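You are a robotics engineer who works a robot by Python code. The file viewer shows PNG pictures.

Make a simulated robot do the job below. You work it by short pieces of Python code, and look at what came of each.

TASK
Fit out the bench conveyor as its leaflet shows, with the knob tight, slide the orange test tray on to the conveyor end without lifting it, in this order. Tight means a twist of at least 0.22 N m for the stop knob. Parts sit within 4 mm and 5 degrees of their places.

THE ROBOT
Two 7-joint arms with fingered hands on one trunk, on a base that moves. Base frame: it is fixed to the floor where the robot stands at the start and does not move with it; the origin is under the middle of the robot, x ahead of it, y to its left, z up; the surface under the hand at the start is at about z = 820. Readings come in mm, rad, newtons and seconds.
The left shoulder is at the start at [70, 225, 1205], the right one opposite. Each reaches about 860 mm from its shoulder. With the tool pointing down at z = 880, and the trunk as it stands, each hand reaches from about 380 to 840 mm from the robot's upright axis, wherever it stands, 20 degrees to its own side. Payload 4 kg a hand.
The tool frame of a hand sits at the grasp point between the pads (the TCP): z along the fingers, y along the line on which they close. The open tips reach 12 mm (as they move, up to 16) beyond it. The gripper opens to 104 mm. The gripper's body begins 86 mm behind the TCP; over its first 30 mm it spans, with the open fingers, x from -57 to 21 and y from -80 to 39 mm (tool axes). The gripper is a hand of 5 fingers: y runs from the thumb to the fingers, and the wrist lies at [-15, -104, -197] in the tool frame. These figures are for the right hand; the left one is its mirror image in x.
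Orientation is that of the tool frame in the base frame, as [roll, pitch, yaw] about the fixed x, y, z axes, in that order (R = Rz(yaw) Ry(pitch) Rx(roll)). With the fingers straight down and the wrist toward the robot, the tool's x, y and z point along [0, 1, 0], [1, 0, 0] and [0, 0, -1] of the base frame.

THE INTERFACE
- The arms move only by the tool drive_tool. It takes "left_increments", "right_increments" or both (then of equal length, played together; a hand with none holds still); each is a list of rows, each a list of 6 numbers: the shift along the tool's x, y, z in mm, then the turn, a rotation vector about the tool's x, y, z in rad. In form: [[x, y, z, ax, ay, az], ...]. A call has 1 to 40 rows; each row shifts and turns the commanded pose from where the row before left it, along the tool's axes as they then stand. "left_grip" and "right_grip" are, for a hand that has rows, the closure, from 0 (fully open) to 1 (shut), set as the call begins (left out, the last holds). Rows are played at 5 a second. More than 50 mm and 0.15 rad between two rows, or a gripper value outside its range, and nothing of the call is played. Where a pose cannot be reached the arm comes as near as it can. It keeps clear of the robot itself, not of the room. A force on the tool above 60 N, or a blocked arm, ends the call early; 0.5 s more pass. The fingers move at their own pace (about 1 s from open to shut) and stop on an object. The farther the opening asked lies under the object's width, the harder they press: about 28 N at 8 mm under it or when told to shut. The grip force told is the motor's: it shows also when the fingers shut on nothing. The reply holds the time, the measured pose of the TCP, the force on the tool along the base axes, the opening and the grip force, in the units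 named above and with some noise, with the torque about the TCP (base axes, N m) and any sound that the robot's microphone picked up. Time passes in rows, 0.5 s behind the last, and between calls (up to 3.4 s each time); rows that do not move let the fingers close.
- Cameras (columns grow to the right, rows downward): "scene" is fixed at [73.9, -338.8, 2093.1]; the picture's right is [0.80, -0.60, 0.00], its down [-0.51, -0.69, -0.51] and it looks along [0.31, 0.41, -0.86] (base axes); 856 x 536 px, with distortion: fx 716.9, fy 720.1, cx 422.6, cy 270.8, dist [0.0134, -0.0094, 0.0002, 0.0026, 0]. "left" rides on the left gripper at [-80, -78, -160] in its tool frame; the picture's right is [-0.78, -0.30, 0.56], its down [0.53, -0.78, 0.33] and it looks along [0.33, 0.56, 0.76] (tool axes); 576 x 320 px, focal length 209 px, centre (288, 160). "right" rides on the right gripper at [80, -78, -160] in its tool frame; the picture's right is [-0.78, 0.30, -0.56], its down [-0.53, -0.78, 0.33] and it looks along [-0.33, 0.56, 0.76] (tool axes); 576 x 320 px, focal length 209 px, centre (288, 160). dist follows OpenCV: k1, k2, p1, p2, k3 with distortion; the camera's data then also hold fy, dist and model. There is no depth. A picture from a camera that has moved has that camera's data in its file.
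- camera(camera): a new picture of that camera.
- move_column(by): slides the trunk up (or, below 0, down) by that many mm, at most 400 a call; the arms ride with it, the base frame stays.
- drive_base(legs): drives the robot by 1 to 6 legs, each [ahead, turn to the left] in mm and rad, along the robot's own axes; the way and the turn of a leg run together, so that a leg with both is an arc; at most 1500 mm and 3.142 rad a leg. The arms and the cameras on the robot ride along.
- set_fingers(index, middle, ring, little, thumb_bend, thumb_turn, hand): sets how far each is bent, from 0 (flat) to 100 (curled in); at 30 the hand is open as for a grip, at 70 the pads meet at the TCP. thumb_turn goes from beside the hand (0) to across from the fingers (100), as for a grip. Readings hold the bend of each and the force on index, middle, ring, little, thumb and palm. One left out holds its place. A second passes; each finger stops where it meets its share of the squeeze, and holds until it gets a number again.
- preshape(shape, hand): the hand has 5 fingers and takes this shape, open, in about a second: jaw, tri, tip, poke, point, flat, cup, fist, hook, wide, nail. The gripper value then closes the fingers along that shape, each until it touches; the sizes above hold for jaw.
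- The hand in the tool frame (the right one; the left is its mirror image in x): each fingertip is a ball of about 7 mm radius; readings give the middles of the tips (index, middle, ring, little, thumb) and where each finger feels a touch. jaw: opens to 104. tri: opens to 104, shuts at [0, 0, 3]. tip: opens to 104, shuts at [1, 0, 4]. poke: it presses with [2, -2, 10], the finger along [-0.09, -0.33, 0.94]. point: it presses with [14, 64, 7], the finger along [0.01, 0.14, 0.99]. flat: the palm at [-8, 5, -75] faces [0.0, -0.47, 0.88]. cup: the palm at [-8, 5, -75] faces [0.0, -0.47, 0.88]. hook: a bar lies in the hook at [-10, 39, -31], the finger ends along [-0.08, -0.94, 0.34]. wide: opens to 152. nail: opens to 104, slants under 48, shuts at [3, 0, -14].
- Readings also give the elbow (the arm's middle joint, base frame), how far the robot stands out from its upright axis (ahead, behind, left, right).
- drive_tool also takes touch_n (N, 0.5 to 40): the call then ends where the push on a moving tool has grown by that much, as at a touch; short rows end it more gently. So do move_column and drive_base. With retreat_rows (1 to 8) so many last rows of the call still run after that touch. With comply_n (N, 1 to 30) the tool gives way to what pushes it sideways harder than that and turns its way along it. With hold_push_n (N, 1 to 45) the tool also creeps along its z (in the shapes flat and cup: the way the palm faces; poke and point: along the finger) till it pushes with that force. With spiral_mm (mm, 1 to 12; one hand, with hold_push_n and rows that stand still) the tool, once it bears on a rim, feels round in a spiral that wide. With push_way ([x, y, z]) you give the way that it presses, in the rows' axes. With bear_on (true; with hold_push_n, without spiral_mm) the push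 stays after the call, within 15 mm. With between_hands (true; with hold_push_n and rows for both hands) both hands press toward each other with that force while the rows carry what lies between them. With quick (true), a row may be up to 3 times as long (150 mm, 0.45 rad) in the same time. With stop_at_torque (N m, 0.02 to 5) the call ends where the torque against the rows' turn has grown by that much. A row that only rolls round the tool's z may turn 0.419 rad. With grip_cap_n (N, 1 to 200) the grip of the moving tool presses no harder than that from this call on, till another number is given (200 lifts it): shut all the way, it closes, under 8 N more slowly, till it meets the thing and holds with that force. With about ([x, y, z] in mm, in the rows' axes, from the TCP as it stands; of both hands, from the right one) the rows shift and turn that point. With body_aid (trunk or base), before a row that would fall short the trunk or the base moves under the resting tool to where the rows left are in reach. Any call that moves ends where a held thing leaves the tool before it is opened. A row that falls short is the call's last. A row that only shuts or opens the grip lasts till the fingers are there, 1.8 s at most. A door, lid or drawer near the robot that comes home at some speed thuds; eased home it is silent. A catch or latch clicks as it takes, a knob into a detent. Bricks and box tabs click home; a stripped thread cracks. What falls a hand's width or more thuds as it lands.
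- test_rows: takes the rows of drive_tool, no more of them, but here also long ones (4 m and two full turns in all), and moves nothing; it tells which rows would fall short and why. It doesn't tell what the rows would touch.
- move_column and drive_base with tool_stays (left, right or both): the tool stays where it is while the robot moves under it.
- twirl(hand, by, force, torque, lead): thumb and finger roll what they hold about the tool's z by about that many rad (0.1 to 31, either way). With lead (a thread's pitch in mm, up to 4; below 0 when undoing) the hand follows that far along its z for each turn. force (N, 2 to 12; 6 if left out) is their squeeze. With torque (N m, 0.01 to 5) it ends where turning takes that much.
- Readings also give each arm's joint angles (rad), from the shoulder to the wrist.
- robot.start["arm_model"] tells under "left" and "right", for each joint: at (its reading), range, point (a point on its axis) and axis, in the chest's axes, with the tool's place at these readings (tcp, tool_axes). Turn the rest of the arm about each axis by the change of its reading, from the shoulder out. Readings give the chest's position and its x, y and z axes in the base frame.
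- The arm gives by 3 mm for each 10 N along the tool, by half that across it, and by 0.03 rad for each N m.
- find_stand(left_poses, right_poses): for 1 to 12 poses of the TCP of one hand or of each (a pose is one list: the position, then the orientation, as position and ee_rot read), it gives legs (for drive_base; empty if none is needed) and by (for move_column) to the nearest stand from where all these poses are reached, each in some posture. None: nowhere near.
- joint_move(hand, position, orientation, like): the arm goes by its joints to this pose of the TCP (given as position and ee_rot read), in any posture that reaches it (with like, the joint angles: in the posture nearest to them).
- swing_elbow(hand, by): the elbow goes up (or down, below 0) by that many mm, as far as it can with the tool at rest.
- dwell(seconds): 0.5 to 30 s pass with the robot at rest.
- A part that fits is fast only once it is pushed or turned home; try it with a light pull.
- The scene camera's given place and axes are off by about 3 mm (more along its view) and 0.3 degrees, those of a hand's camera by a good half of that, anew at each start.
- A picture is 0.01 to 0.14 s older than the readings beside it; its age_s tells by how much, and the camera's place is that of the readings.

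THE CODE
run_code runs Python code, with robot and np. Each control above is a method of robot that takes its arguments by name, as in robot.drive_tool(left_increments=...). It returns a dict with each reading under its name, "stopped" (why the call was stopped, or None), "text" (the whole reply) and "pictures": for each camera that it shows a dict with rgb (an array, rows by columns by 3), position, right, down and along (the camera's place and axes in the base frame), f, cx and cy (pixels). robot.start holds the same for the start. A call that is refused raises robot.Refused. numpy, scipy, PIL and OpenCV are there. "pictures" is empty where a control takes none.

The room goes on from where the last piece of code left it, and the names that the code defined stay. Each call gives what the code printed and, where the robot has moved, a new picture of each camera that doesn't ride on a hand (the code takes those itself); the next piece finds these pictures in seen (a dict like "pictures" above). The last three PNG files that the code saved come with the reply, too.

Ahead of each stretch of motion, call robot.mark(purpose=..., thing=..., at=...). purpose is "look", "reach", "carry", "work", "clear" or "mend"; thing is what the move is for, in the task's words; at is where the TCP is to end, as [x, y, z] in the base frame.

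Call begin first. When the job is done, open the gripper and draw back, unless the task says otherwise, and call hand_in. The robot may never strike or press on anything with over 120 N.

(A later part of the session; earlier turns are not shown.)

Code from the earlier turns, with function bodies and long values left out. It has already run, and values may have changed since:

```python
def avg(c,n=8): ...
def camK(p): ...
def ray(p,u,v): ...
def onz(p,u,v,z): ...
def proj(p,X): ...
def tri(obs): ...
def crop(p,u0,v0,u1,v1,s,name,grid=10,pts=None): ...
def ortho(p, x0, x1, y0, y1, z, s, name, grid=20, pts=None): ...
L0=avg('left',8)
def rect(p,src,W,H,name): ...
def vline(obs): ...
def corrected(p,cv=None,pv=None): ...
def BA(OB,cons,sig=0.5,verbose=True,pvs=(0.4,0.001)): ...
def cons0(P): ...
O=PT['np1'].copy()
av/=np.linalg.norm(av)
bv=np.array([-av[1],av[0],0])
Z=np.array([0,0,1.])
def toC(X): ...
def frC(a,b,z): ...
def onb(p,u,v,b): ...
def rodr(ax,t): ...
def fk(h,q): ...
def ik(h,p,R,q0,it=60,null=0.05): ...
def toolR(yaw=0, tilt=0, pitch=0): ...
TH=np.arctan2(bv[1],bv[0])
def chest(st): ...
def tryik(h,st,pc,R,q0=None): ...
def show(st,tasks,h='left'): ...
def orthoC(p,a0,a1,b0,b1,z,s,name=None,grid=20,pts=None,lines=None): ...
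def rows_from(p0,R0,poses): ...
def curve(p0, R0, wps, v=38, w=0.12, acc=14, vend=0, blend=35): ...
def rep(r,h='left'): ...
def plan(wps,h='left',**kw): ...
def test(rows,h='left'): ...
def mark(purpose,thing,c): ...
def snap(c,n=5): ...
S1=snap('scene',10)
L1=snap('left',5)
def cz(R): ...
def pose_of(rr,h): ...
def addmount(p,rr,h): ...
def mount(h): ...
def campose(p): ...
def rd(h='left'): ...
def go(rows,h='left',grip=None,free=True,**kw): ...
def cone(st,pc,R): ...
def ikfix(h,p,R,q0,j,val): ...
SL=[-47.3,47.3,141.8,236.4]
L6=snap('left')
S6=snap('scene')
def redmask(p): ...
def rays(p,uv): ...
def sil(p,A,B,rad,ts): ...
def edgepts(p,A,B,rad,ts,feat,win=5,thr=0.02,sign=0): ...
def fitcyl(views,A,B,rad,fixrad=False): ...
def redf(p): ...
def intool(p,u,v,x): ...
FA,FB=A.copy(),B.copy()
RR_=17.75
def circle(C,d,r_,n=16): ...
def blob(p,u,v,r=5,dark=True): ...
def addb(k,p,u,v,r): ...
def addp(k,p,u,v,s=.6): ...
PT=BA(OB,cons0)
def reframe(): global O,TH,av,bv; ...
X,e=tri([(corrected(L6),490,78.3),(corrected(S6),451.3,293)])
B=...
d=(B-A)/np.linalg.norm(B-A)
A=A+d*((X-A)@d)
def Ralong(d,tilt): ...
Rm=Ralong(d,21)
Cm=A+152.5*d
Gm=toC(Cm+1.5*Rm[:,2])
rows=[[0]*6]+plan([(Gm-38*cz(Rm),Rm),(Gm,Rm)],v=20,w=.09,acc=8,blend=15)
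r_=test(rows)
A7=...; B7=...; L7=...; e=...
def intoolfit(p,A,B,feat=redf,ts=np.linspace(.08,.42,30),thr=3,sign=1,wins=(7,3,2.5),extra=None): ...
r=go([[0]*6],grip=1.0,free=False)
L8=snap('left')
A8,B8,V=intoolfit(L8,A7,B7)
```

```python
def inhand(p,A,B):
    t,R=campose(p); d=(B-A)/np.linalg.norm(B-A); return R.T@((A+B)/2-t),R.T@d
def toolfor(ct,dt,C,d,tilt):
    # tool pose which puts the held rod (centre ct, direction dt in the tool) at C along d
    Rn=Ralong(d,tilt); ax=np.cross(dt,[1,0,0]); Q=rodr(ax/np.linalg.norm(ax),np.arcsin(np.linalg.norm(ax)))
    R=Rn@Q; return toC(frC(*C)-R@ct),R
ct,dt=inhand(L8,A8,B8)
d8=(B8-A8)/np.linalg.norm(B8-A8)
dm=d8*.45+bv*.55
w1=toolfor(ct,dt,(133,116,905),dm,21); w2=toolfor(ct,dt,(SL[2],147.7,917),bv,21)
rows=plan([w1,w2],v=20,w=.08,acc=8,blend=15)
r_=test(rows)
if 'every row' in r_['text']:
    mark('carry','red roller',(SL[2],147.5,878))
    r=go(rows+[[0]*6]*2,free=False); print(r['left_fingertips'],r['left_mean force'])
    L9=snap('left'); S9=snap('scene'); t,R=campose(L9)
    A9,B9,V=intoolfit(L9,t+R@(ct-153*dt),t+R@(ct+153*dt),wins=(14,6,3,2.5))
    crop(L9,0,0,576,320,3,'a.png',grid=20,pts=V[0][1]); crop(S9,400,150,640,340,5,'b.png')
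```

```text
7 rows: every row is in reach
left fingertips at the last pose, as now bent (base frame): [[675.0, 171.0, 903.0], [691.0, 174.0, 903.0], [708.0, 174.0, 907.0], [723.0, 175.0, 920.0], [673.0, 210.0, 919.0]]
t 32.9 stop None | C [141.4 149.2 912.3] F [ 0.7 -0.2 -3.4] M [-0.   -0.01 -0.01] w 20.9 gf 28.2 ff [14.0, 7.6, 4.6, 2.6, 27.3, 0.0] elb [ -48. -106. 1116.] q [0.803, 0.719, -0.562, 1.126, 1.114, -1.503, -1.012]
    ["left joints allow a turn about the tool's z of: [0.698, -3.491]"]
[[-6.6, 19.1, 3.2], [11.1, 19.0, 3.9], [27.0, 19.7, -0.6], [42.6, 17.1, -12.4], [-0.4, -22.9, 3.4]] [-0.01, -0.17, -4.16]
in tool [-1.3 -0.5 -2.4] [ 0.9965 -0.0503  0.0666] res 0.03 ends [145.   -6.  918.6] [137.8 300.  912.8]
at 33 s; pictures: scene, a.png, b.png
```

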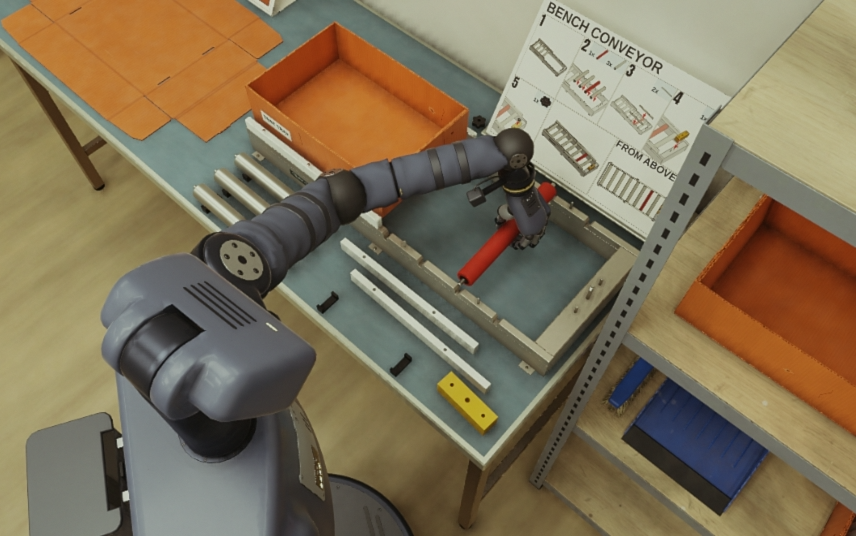

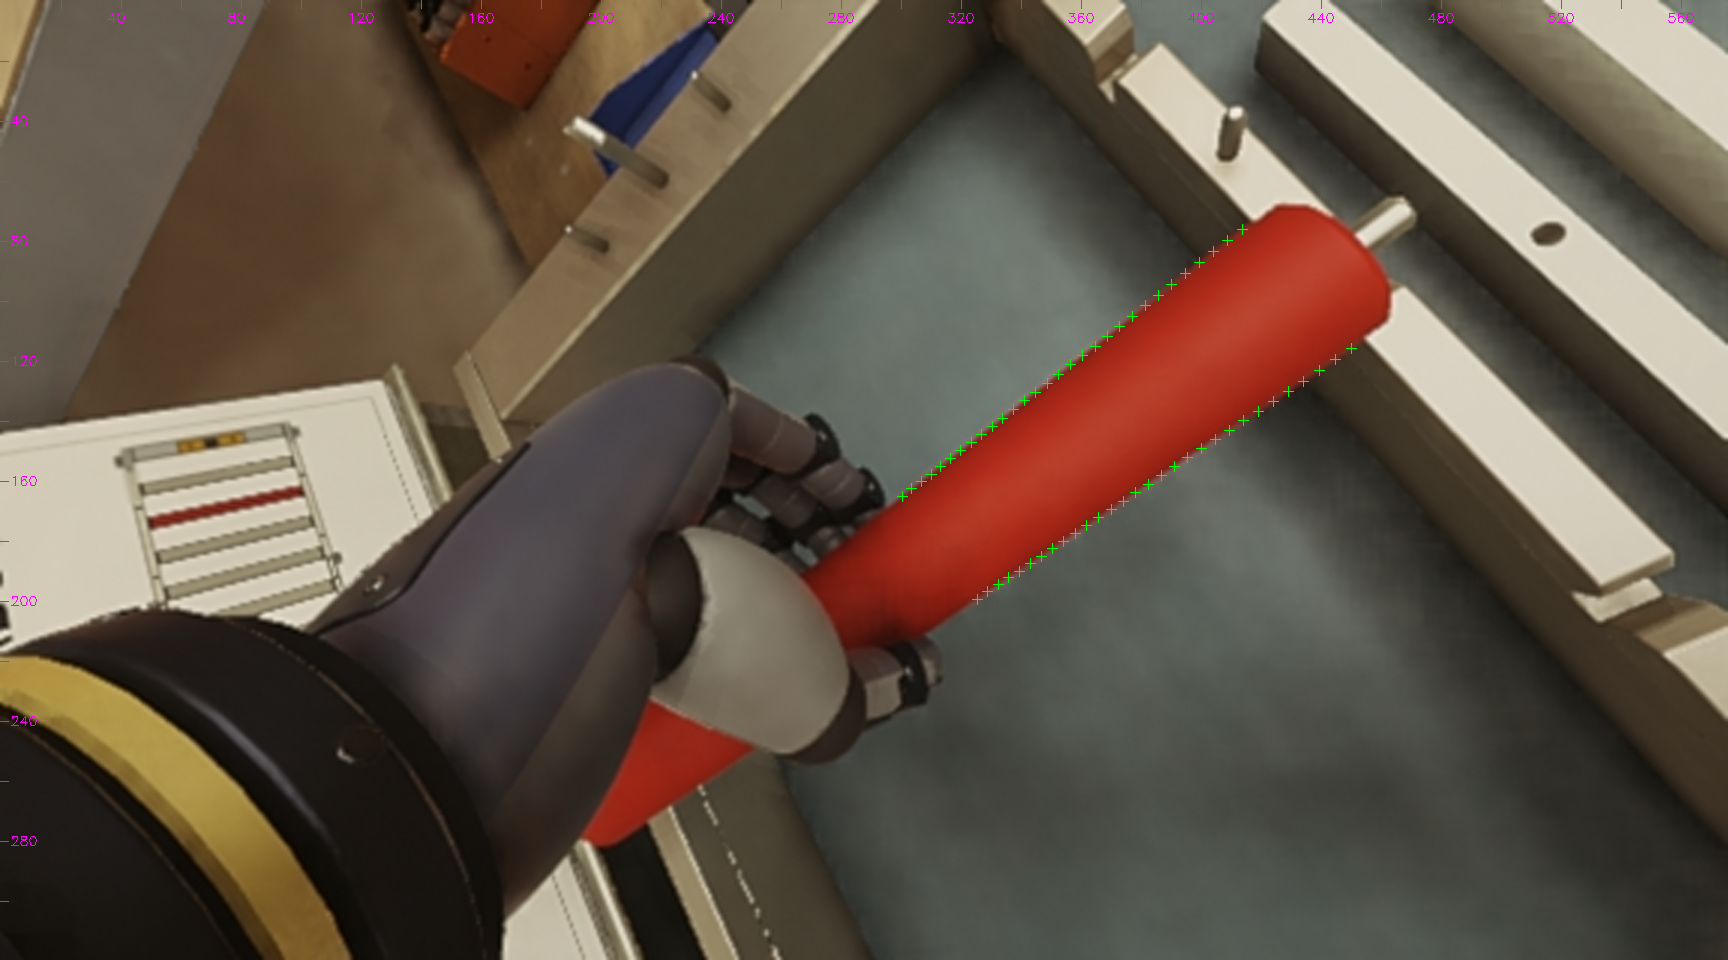

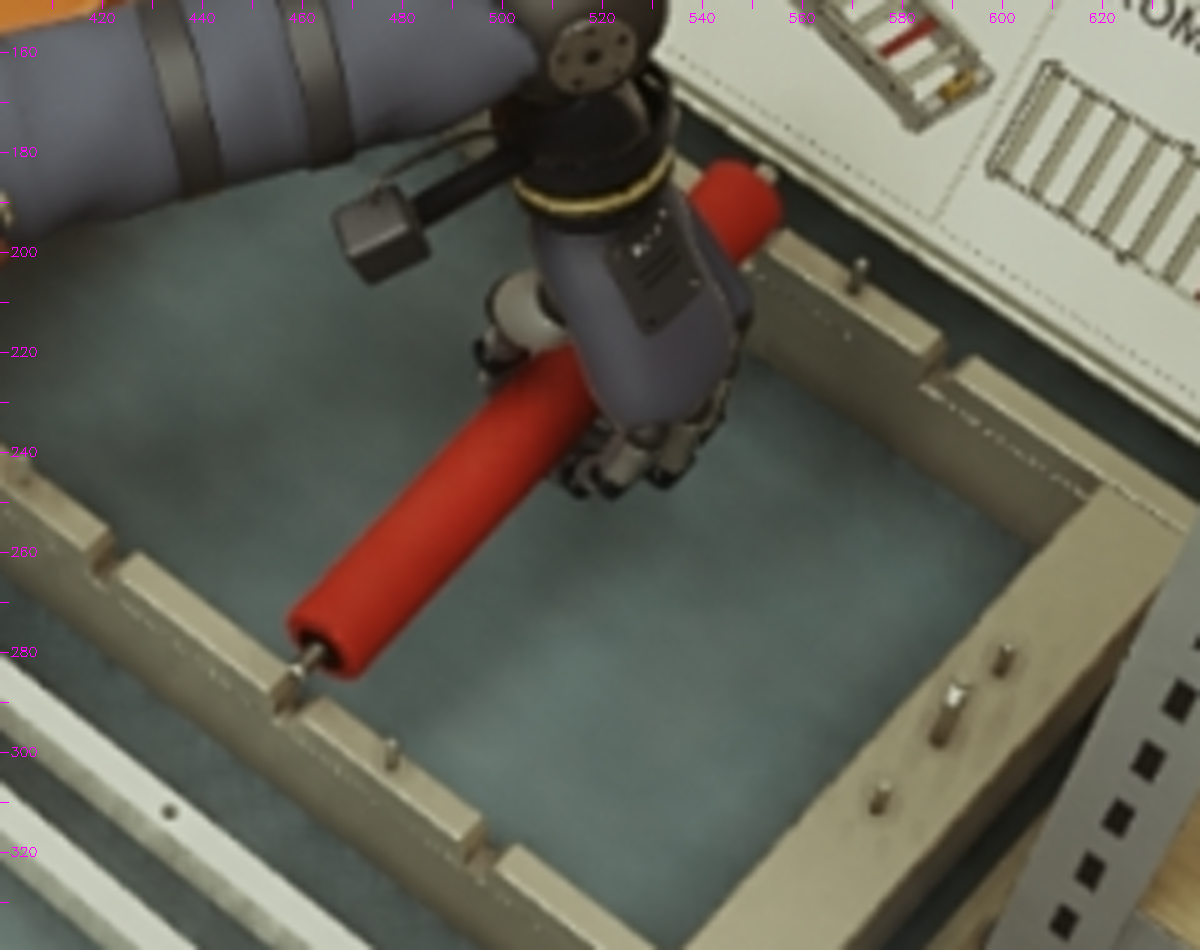

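```python
A9,B9,V=intoolfit(L9,A9,B9,wins=(3,2.5),extra=[(S9,np.r_[np.linspace(.08,.45,20),np.linspace(.88,.94,6)])])
d9=(B9-A9)/np.linalg.norm(B9-A9)
def along_of(p,u,v,A,d):
    c,w=ray(corrected(p),u,v); n=np.cross(w,np.cross(d,w)); return ((c-A)@n)/(d@n)
print('tips along',along_of(L9,468.3,69,A9,d9),along_of(S9,458.2,283.6,A9,d9),along_of(S9,553,184,A9,d9))
crop(L9,400,40,500,130,10,'a.png',pts=proj(corrected(L9),circle(A9+d9*15,d9,RR_)+circle(A9,d9,3.5,8)))
crop(S9,440,255,490,300,16,'b.png',grid=5,pts=proj(corrected(S9),circle(A9+d9*15,d9,RR_)+[A9]+[frC(SL[2]+s,b,891.5) for s in (-7.5,7.5) for b in (-7.5,7.5)]))
crop(S9,525,170,575,215,16,'c.png',grid=5,pts=proj(corrected(S9),circle(A9+d9*291,d9,RR_)+[B9]+[frC(SL[2]+s,295.5+b,891.5) for s in (7.5,) for b in (-7.5,7.5)]))
```

```text
in tool [-1.3 -1.6 -4.3] [ 0.997  -0.0647  0.0415] res 0.06 ends [145.4  -6.  916.5] [136.7 300.1 919.4]
tips along -0.9135630855408152 1.1310708960581686 306.63151282668423
at 33 s; pictures: a.png, b.png, c.png
```

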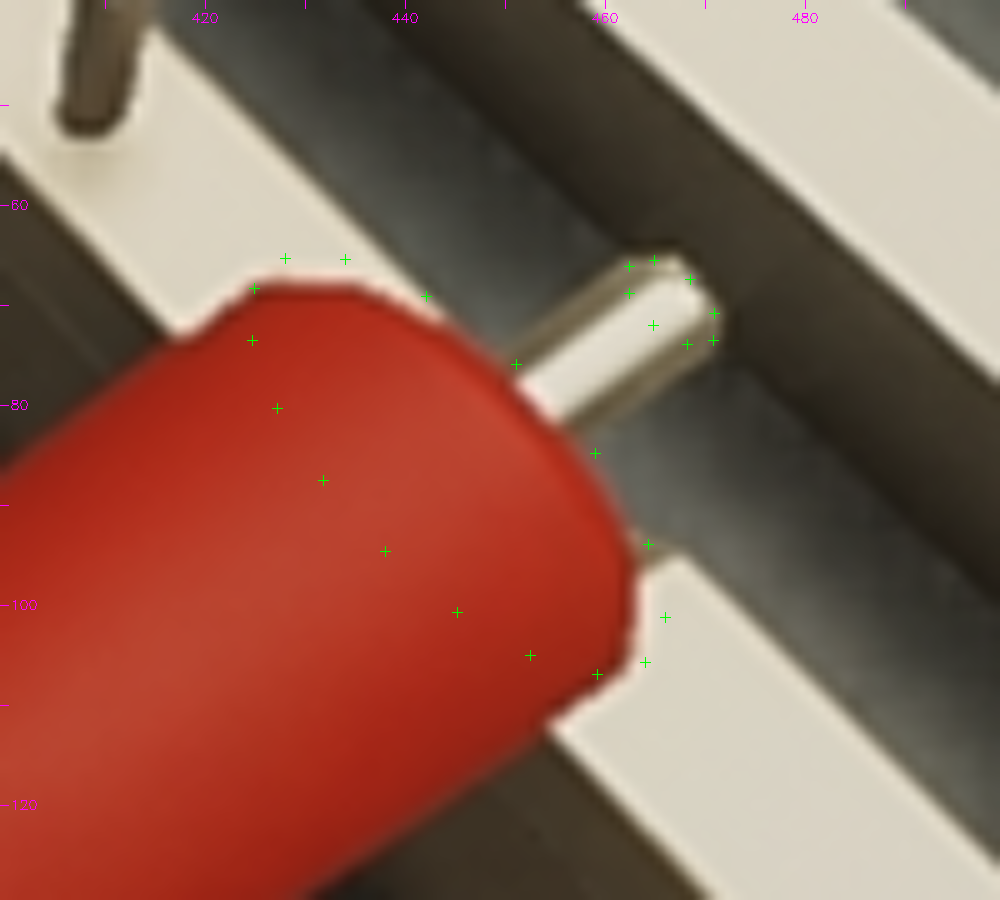

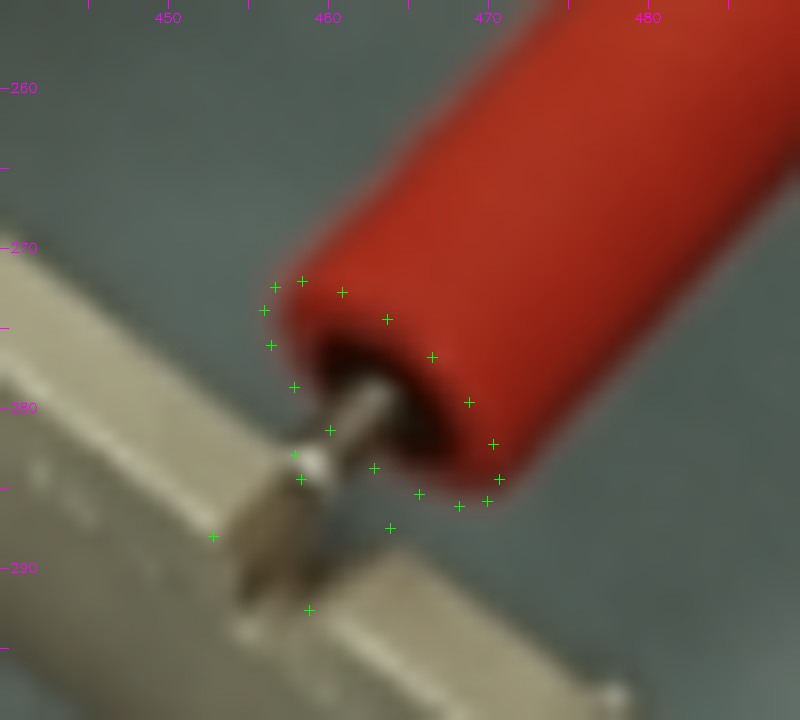

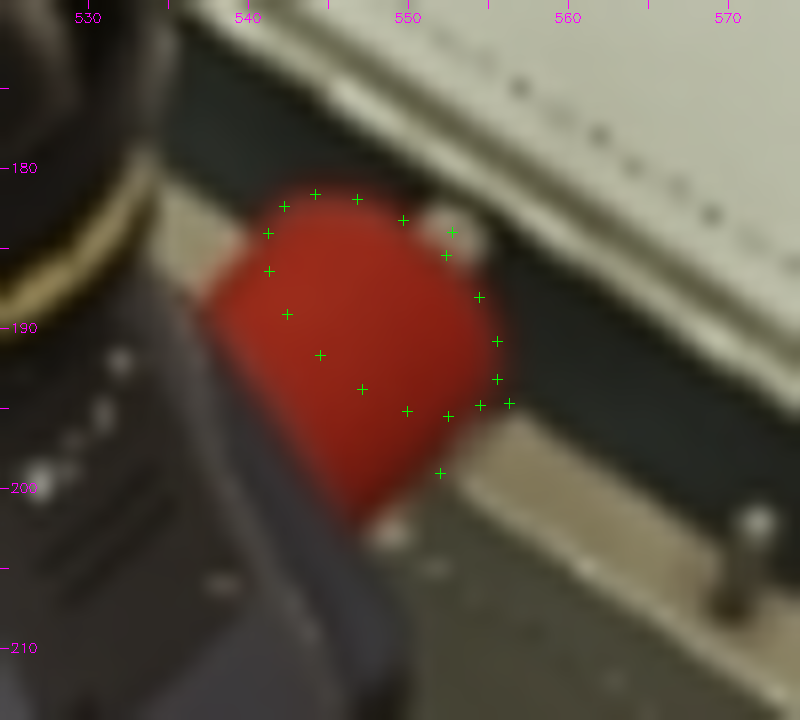

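```python
SL=[-47.35,47.35,142.05,236.75]
def relplan(p,A,B,targets,**kw):
    # move the held rod, now at A..B, to centre/direction targets; the hand follows rigidly
    t,R=campose(p); C=(A+B)/2; d=(B-A)/np.linalg.norm(B-A); w=[]
    for Cn,dn in targets:
        ax=np.cross(d,dn); s=np.linalg.norm(ax); Q=rodr(ax/s,np.arcsin(s))
        w.append((frC(*Cn)+Q@(t-C),Q@R))
    return rows_from(t,R,curve(t,R,w,**kw))
A9m=frC(145.3,-5.6,917.2);B9m=frC(137.1,300.5,917.3)
rows=relplan(L9,A9m,B9m,[((SL[2],147.6,904),bv),((SL[2],147.6,872),bv)],v=5,w=.02,acc=4,vend=3,blend=4)
print(len(rows))
r=go(rows,touch_n=4,free=False); print(r['left_fingertips'])
L10=snap('left'); S10=snap('scene'); t,R=campose(L10); ct,dt=inhand(L9,A9m,B9m)
A10,B10,V=intoolfit(L10,t+R@(ct-153*dt),t+R@(ct+153*dt),wins=(10,5,2.5),extra=[(S10,np.r_[np.linspace(.08,.45,20),np.linspace(.88,.94,6)])])
crop(L10,0,0,576,320,3,'a.png',grid=20); crop(S10,400,150,640,340,5,'b.png')
```

```text
10
t 35.7 stop stopped in row 10 (left hand): the force on the tool changed by as much as was asked; the commanded pose now lies on the row's line, as far along as the tool got | C [142.  149.2 871. ] F [-0.5  0.2 -3.1] M [0.05 0.01 0.09] w 21.2 gf 28.8 ff [14.3, 7.8, 4.1, 1.8, 26.6, 0.0] elb [ -40. -111. 1104.] q [0.77, 0.679, -0.578, 1.045, 1.091, -1.419, -1.084]
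    ["left joints allow a turn about the tool's z of: [0.524, -3.316]", "stopped in row 10 (left hand): the force on the tool changed by as much as was asked; the commanded pose now lies on the row's line, as far along as the tool got"]
[[-6.6, 19.1, 3.2], [11.1, 19.0, 3.9], [27.5, 19.7, 0.2], [42.0, 17.4, -11.9], [-0.5, -23.5, 3.2]]
in tool [-0.8 -2.2 -5.7] [ 0.9971 -0.0525  0.0559] res 0.17 ends [142.2  -5.5 876.8] [142.8 300.5 877.2]
at 36 s; pictures: scene, a.png, b.png
```

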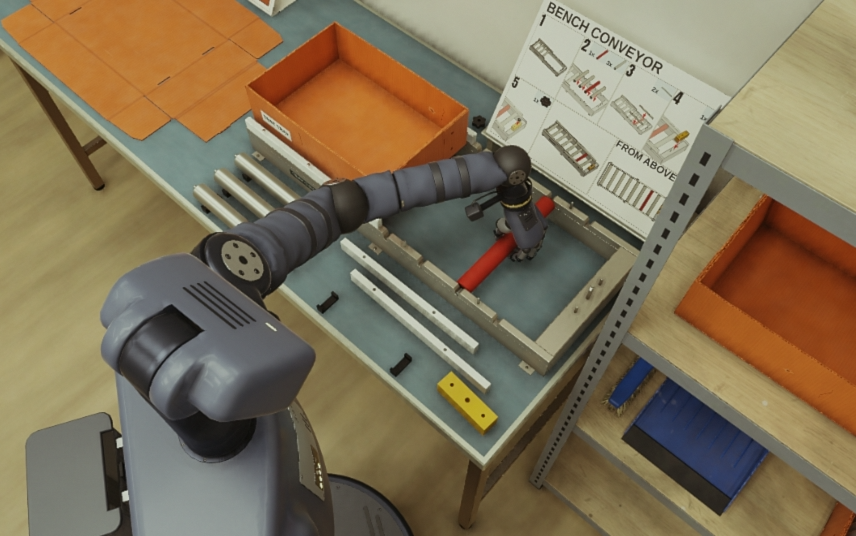

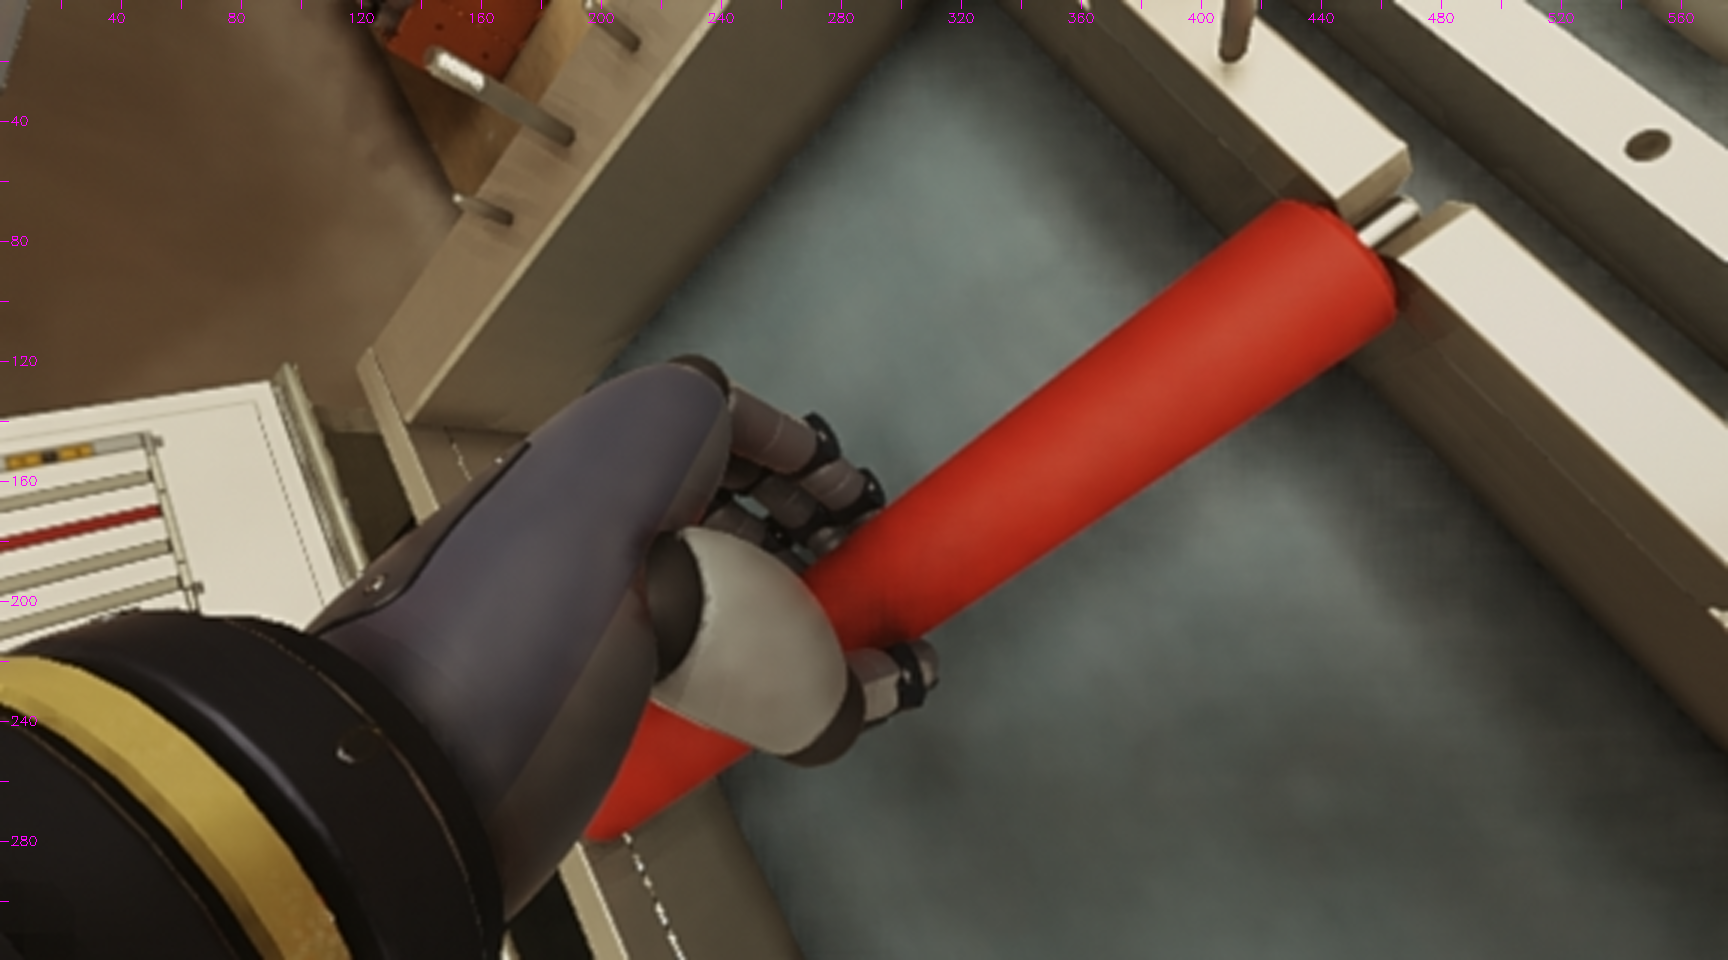

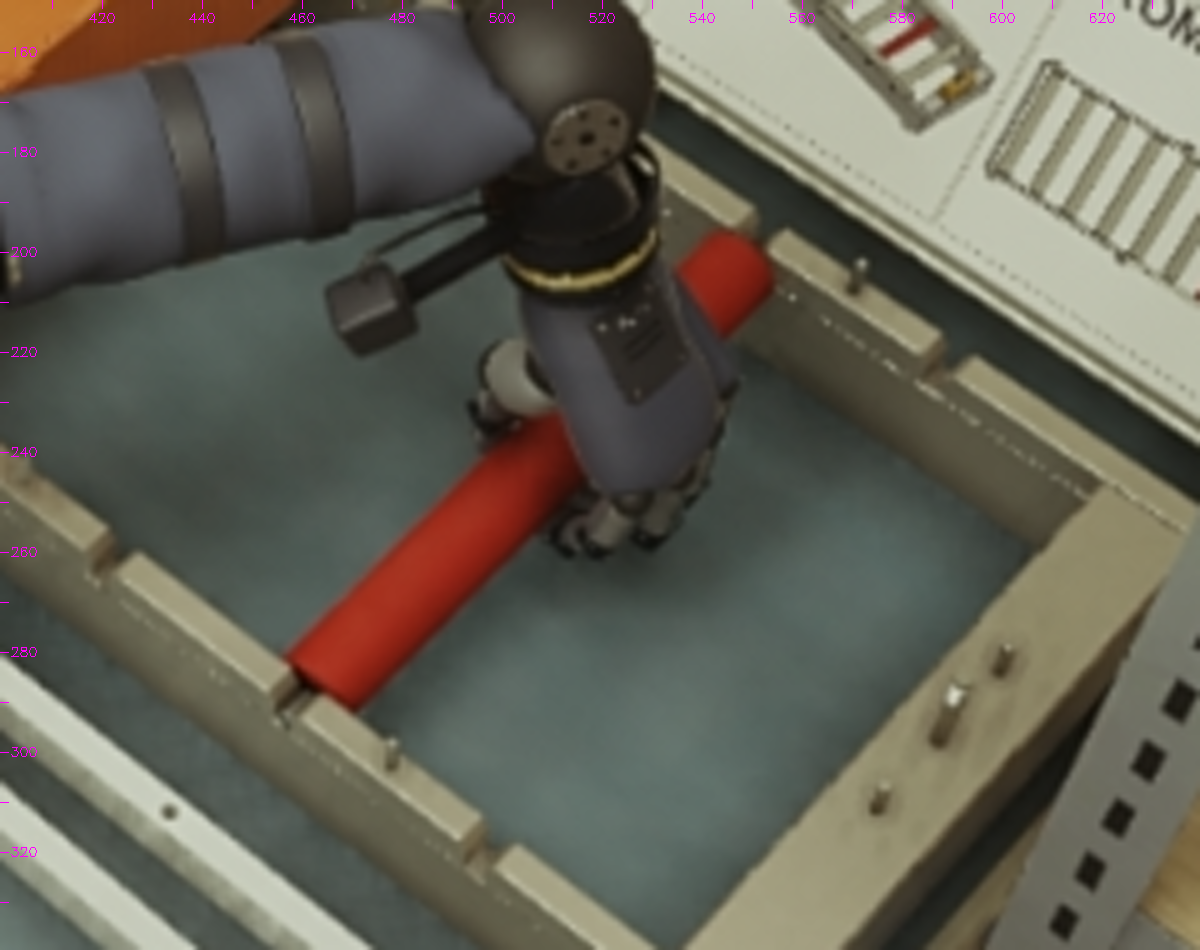

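```python
def grayf(p): return p['rgb'].astype(float)[...,0]-p['rgb'].astype(float)[...,2]*1.0
ST={}
for k,b in [('r1',-57),('r2',-114),('r3',-171.5)]:
    A=frC(-465.5,b,843.5);B=frC(-159.5,b,843.5);rad=17.5
    for win in (3,2.5,2):
        V=[(p,edgepts(p,A,B,rad,ts,grayf,win,2,1)) for p,ts in [(S1,np.linspace(.3,.75,30)),(L0,np.linspace(.55,.92,20)),(L1,np.linspace(.55,.92,20))]]
        A,B,rad,e=fitcyl(V,A,B,rad)
    ST[k]=(A,B); print(k,toC(A).round(1),toC(B).round(1),round(rad,2),round(e,2), toC(PT[k+'e']).round(1))
orthoC(S1,-490,-130,-215,0,843.5,4,'a.png',grid=20)
crop(L7,510,50,576,110,10,'b.png')
```

```text
r1 [-465.5  -46.3  822.4] [-159.4  -50.8  832.2] 18.09 0.15 [-159.   -56.9  847.5]
r2 [-465.3 -105.7  823.2] [-159.5 -111.1  837.2] 18.27 0.15 [-159.  -113.7  847.5]
r3 [-465.5 -169.2  838.5] [-159.5 -170.1  839.2] 18.27 0.22 [-159.4 -171.5  847.5]
at 36 s; pictures: a.png, b.png
```

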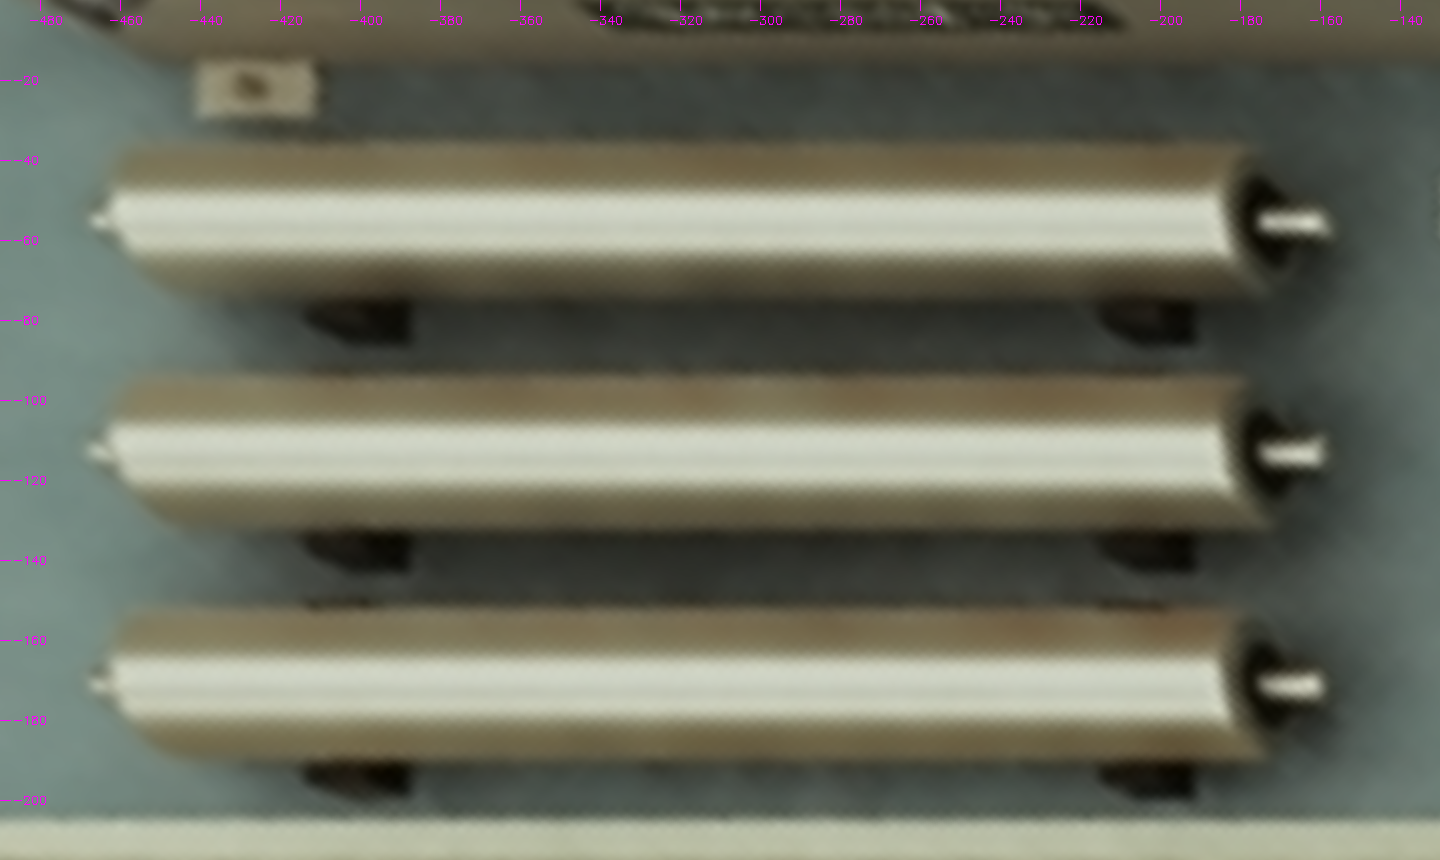

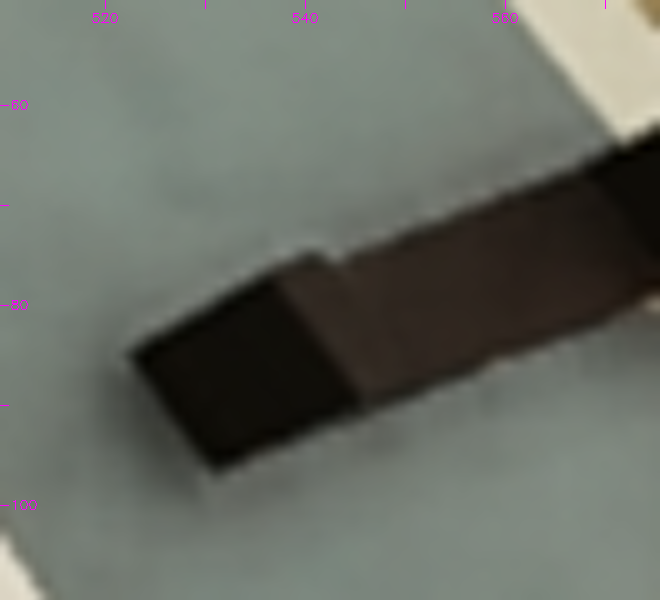

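```python
def cy(R): return np.array([R[:,1]@av,R[:,1]@bv,R[2,1]])
def grasp_steel(b,tilt=-10,depth=3.0,off=3.5):
    R=toolR(0,tilt); return np.array([-312.7,b,843.5])+depth*cz(R)-off*cy(R),R
G,Rg=grasp_steel(-171.2)
t,R=rd(); c=toC(t)
wps=[(c-42*cz(R),R),((110,100,950),toolR(-80,15)),((-10,-55,958),toolR(-40,5)),((-200,-140,945),toolR(-8,-8)),(G-85*cz(Rg),Rg),(G-48*cz(Rg),Rg)]
rows=[[0]*6]*2+plan(wps,v=42,w=.13,acc=12)+[[0]*6]
r_=test(rows)
if 'every row' in r_['text']:
    mark('clear','red roller',c-42*cz(R))
    r=go(rows[:5],grip=.555,free=False) if False else None
    mark('reach','steel roller',G)
    r=go(rows,grip=.555); print(r['left_fingertips'], (G-48*cz(Rg)).round(1))
    L11=snap('left'); S11=snap('scene')
    pts=[Y for b in (-171.2,-113.2) for Y,n in sil(corrected(L11),frC(-450,b,843.5),frC(-175,b,843.5),18,np.linspace(.5,1,8))]+[frC(-158.5,b,843.5) for b in (-171.2,-113.2,-55.2)]
    crop(L11,0,0,576,320,3,'a.png',grid=20,pts=proj(corrected(L11),pts))
```

```text
24 rows: every row is in reach
left fingertips at the last pose, as now bent (base frame): [[286.0, 568.0, 887.0], [282.0, 585.0, 887.0], [279.0, 602.0, 891.0], [272.0, 615.0, 902.0], [244.0, 566.0, 881.0]]
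t 41.9 stop None | C [-315.8 -179.6  886.9] F [-0.4 -0.9 -0.3] M [-0.01  0.01 -0.03] w 46.3 gf 0.0 ff [0.0, 0.0, 0.0, 0.0, 0.1, 0.0] elb [-139. -560. 1062.] q [-0.846, 0.117, 1.335, 1.806, 1.384, -0.995, -0.784]
    ["left joints allow a turn about the tool's z of: [2.793, -5.061]"]
[[-6.0, 30.2, 4.1], [10.2, 29.9, 4.5], [28.6, 29.8, 0.2], [42.4, 32.1, -11.1], [-0.3, -31.7, 2.2]] [-312.7 -182.5  887.2]
at 42 s; pictures: scene, a.png
```

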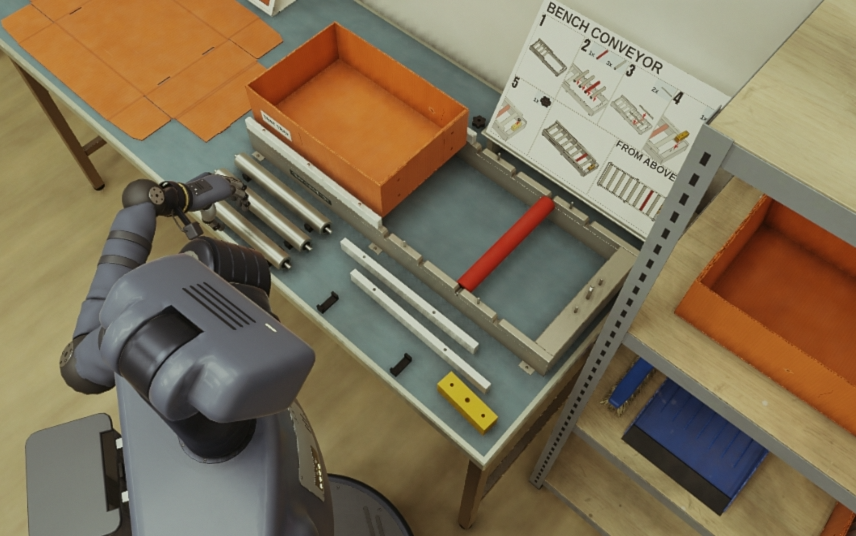

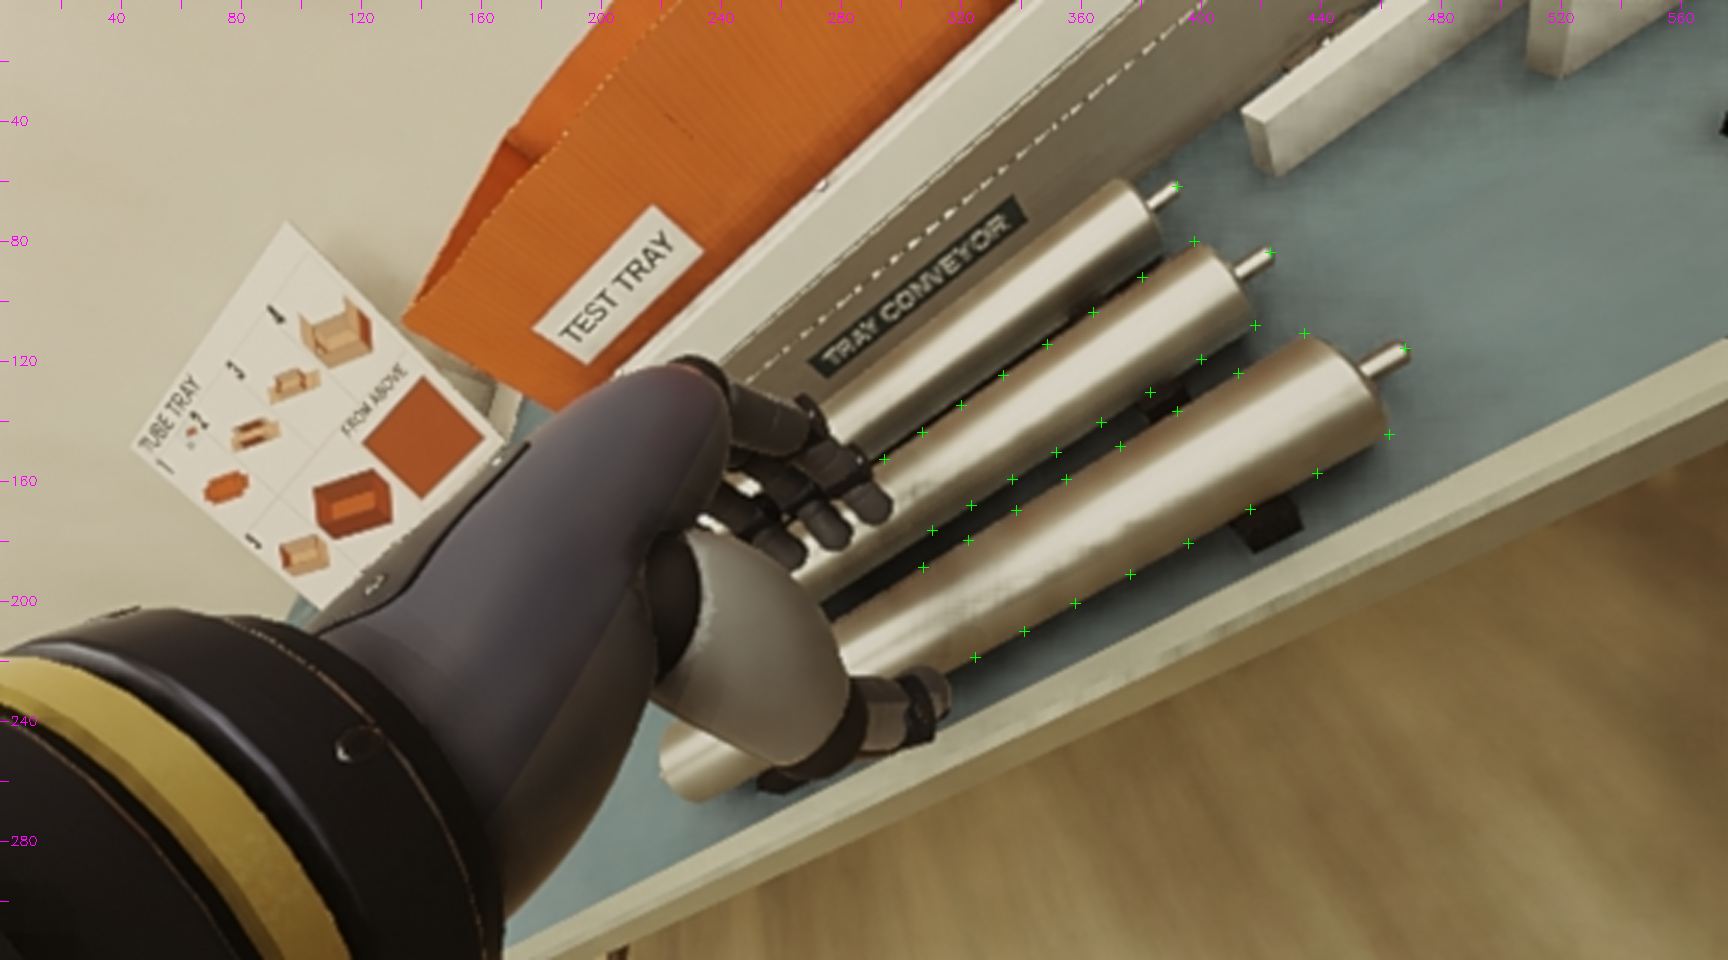

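```python
def sumf(p): return p['rgb'].astype(float)[...,0]
for k,b in [('r3',-171.2),('r2',-113.2)]:
    A=frC(-466.5,b,843.5);B=frC(-158.5,b,843.5);rad=17.5
    for win in (3,2.5,2):
        V=[(S1,edgepts(S1,A,B,rad,np.linspace(.3,.75,30),grayf,win,2,1)),(L11,edgepts(L11,A,B,rad,np.linspace(.6,.93,30),grayf,win,2,1)),(L0,edgepts(L0,A,B,rad,np.linspace(.6,.92,20),grayf,win,2,1))]
        A,B,rad,e=fitcyl(V,A,B,rad)
    print(k,toC(A).round(1),toC(B).round(1),toC((A+B)/2).round(1),round(rad,2),round(e,2))
print(onb(corrected(L11),468,115.5,-171.2))
crop(L11,330,50,490,200,7,'a.png',pts=V[1][1])
```

```text
r3 [-466.5 -171.1  843.6] [-158.5 -170.8  842.8] [-312.5 -170.9  843.2] 18.11 0.03
r2 [-466.5 -113.   843.1] [-158.5 -112.7  842.9] [-312.5 -112.8  843. ] 18.05 0.05
[-158.45000513 -171.2         843.63217347]
at 42 s; pictures: a.png
```

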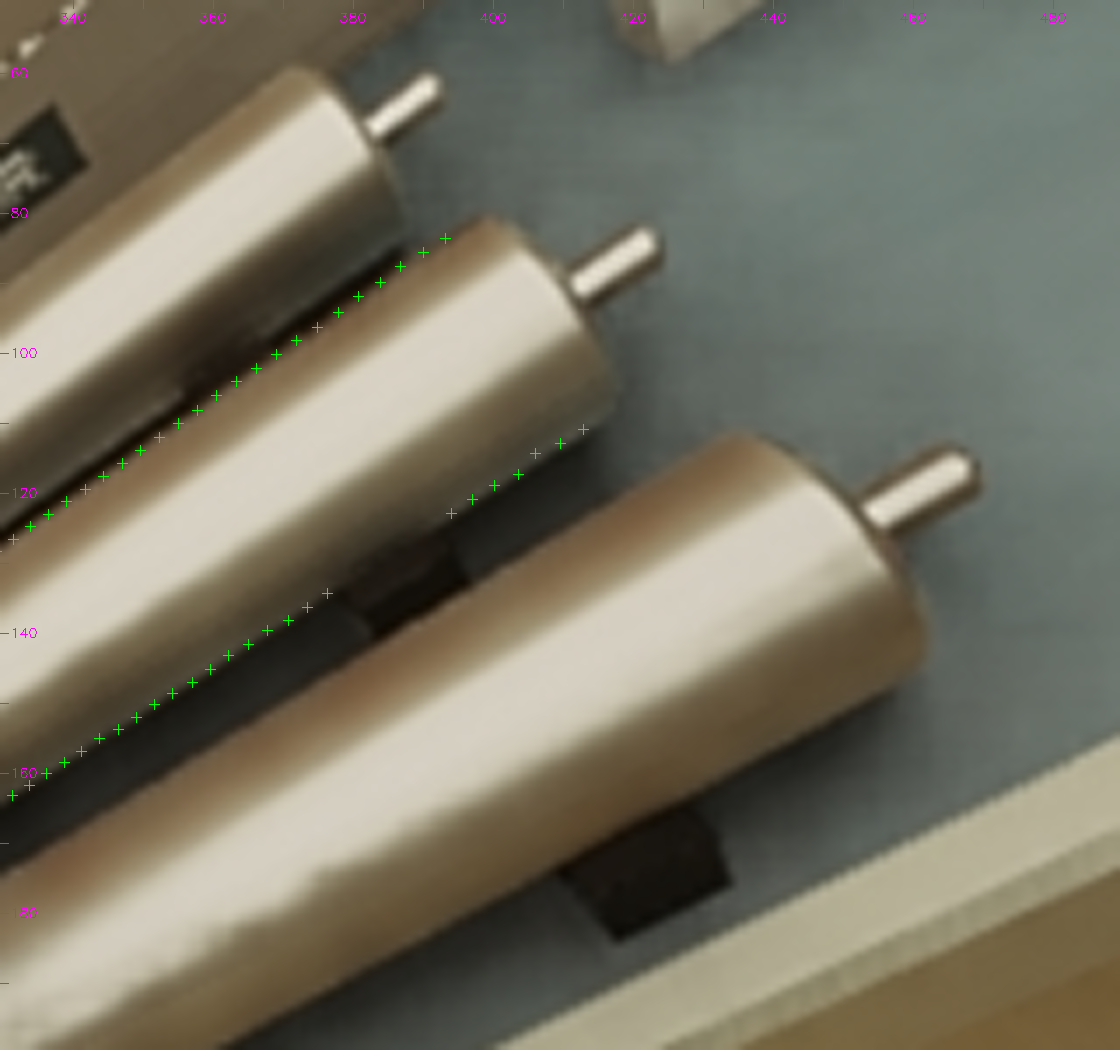

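```python
def grasp_steel(b,tilt=-10,depth=3.3,off=3.0):
    R=toolR(0,tilt); return np.array([-312.2,b,843.2])+depth*cz(R)-off*cy(R),R
G,Rg=grasp_steel(-170.9)
rows=plan([(G-28*cz(Rg),Rg),(G,Rg)],v=12,acc=6,blend=8)+[[0]*6]
r=go(rows,touch_n=5); t,R=rd()
print('roller in tool',(R.T@(frC(-312,-170.9,843.2)-t)).round(1))
```

```text
t 44.5 stop None | C [-311.9 -173.1  841.9] F [-0.6 -2.2  3.7] M [0.17 0.07 0.01] w 45.8 gf 0.1 ff [0.0, 3.4, 0.0, 0.0, 0.1, 0.0] elb [-123. -548. 1042.] q [-0.771, 0.098, 1.274, 1.71, 1.363, -0.92, -0.88]
    ["left joints allow a turn about the tool's z of: [2.793, -5.061]"]
roller in tool [ 0.5  2.9 -1.1]
at 45 s; pictures: scene
```

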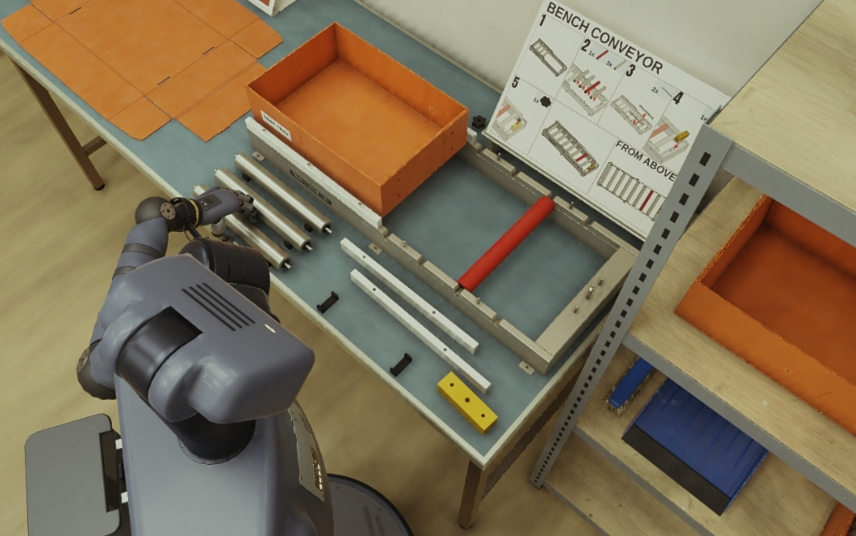

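```python
r=go([[0]*6],grip=1.0,free=False); print(r['left_fingertips']); t,R=rd()
print('roller in tool',(R.T@(frC(-312,-170.9,843.2)-t)).round(1))
L12=snap('left'); RR_=18.0
A12,B12,V=intoolfit(L12,frC(-158.5,-170.9,843.2),frC(-465.5,-170.9,843.2),feat=grayf,thr=2,wins=(4,2.5))
crop(L12,160,40,500,300,4,'a.png',grid=20,pts=V[0][1])
```

```text
t 46.1 stop None | C [-311.1 -172.5  839.1] F [-0.6  2.8 -0.4] M [ 0.03  0.16 -0.18] w 28.0 gf 27.8 ff [14.8, 6.7, 2.8, 3.8, 25.1, 0.0] elb [-123. -548. 1042.] q [-0.77, 0.099, 1.271, 1.709, 1.36, -0.92, -0.881]
    ["left joints allow a turn about the tool's z of: [2.793, -5.061]"]
[[-6.3, 23.0, 3.9], [11.3, 23.9, 4.3], [27.4, 26.2, 0.0], [42.9, 23.4, -12.1], [-0.5, -18.8, 3.4]]
roller in tool [ 0.5  1.6 -3.9]
in tool [ 0.1  1.8 -4. ] [ 1.     -0.0031 -0.0088] res 0.04 ends [-158.5 -169.2  841.9] [-465.5 -170.8  845. ]
at 46 s; pictures: scene, a.png
```

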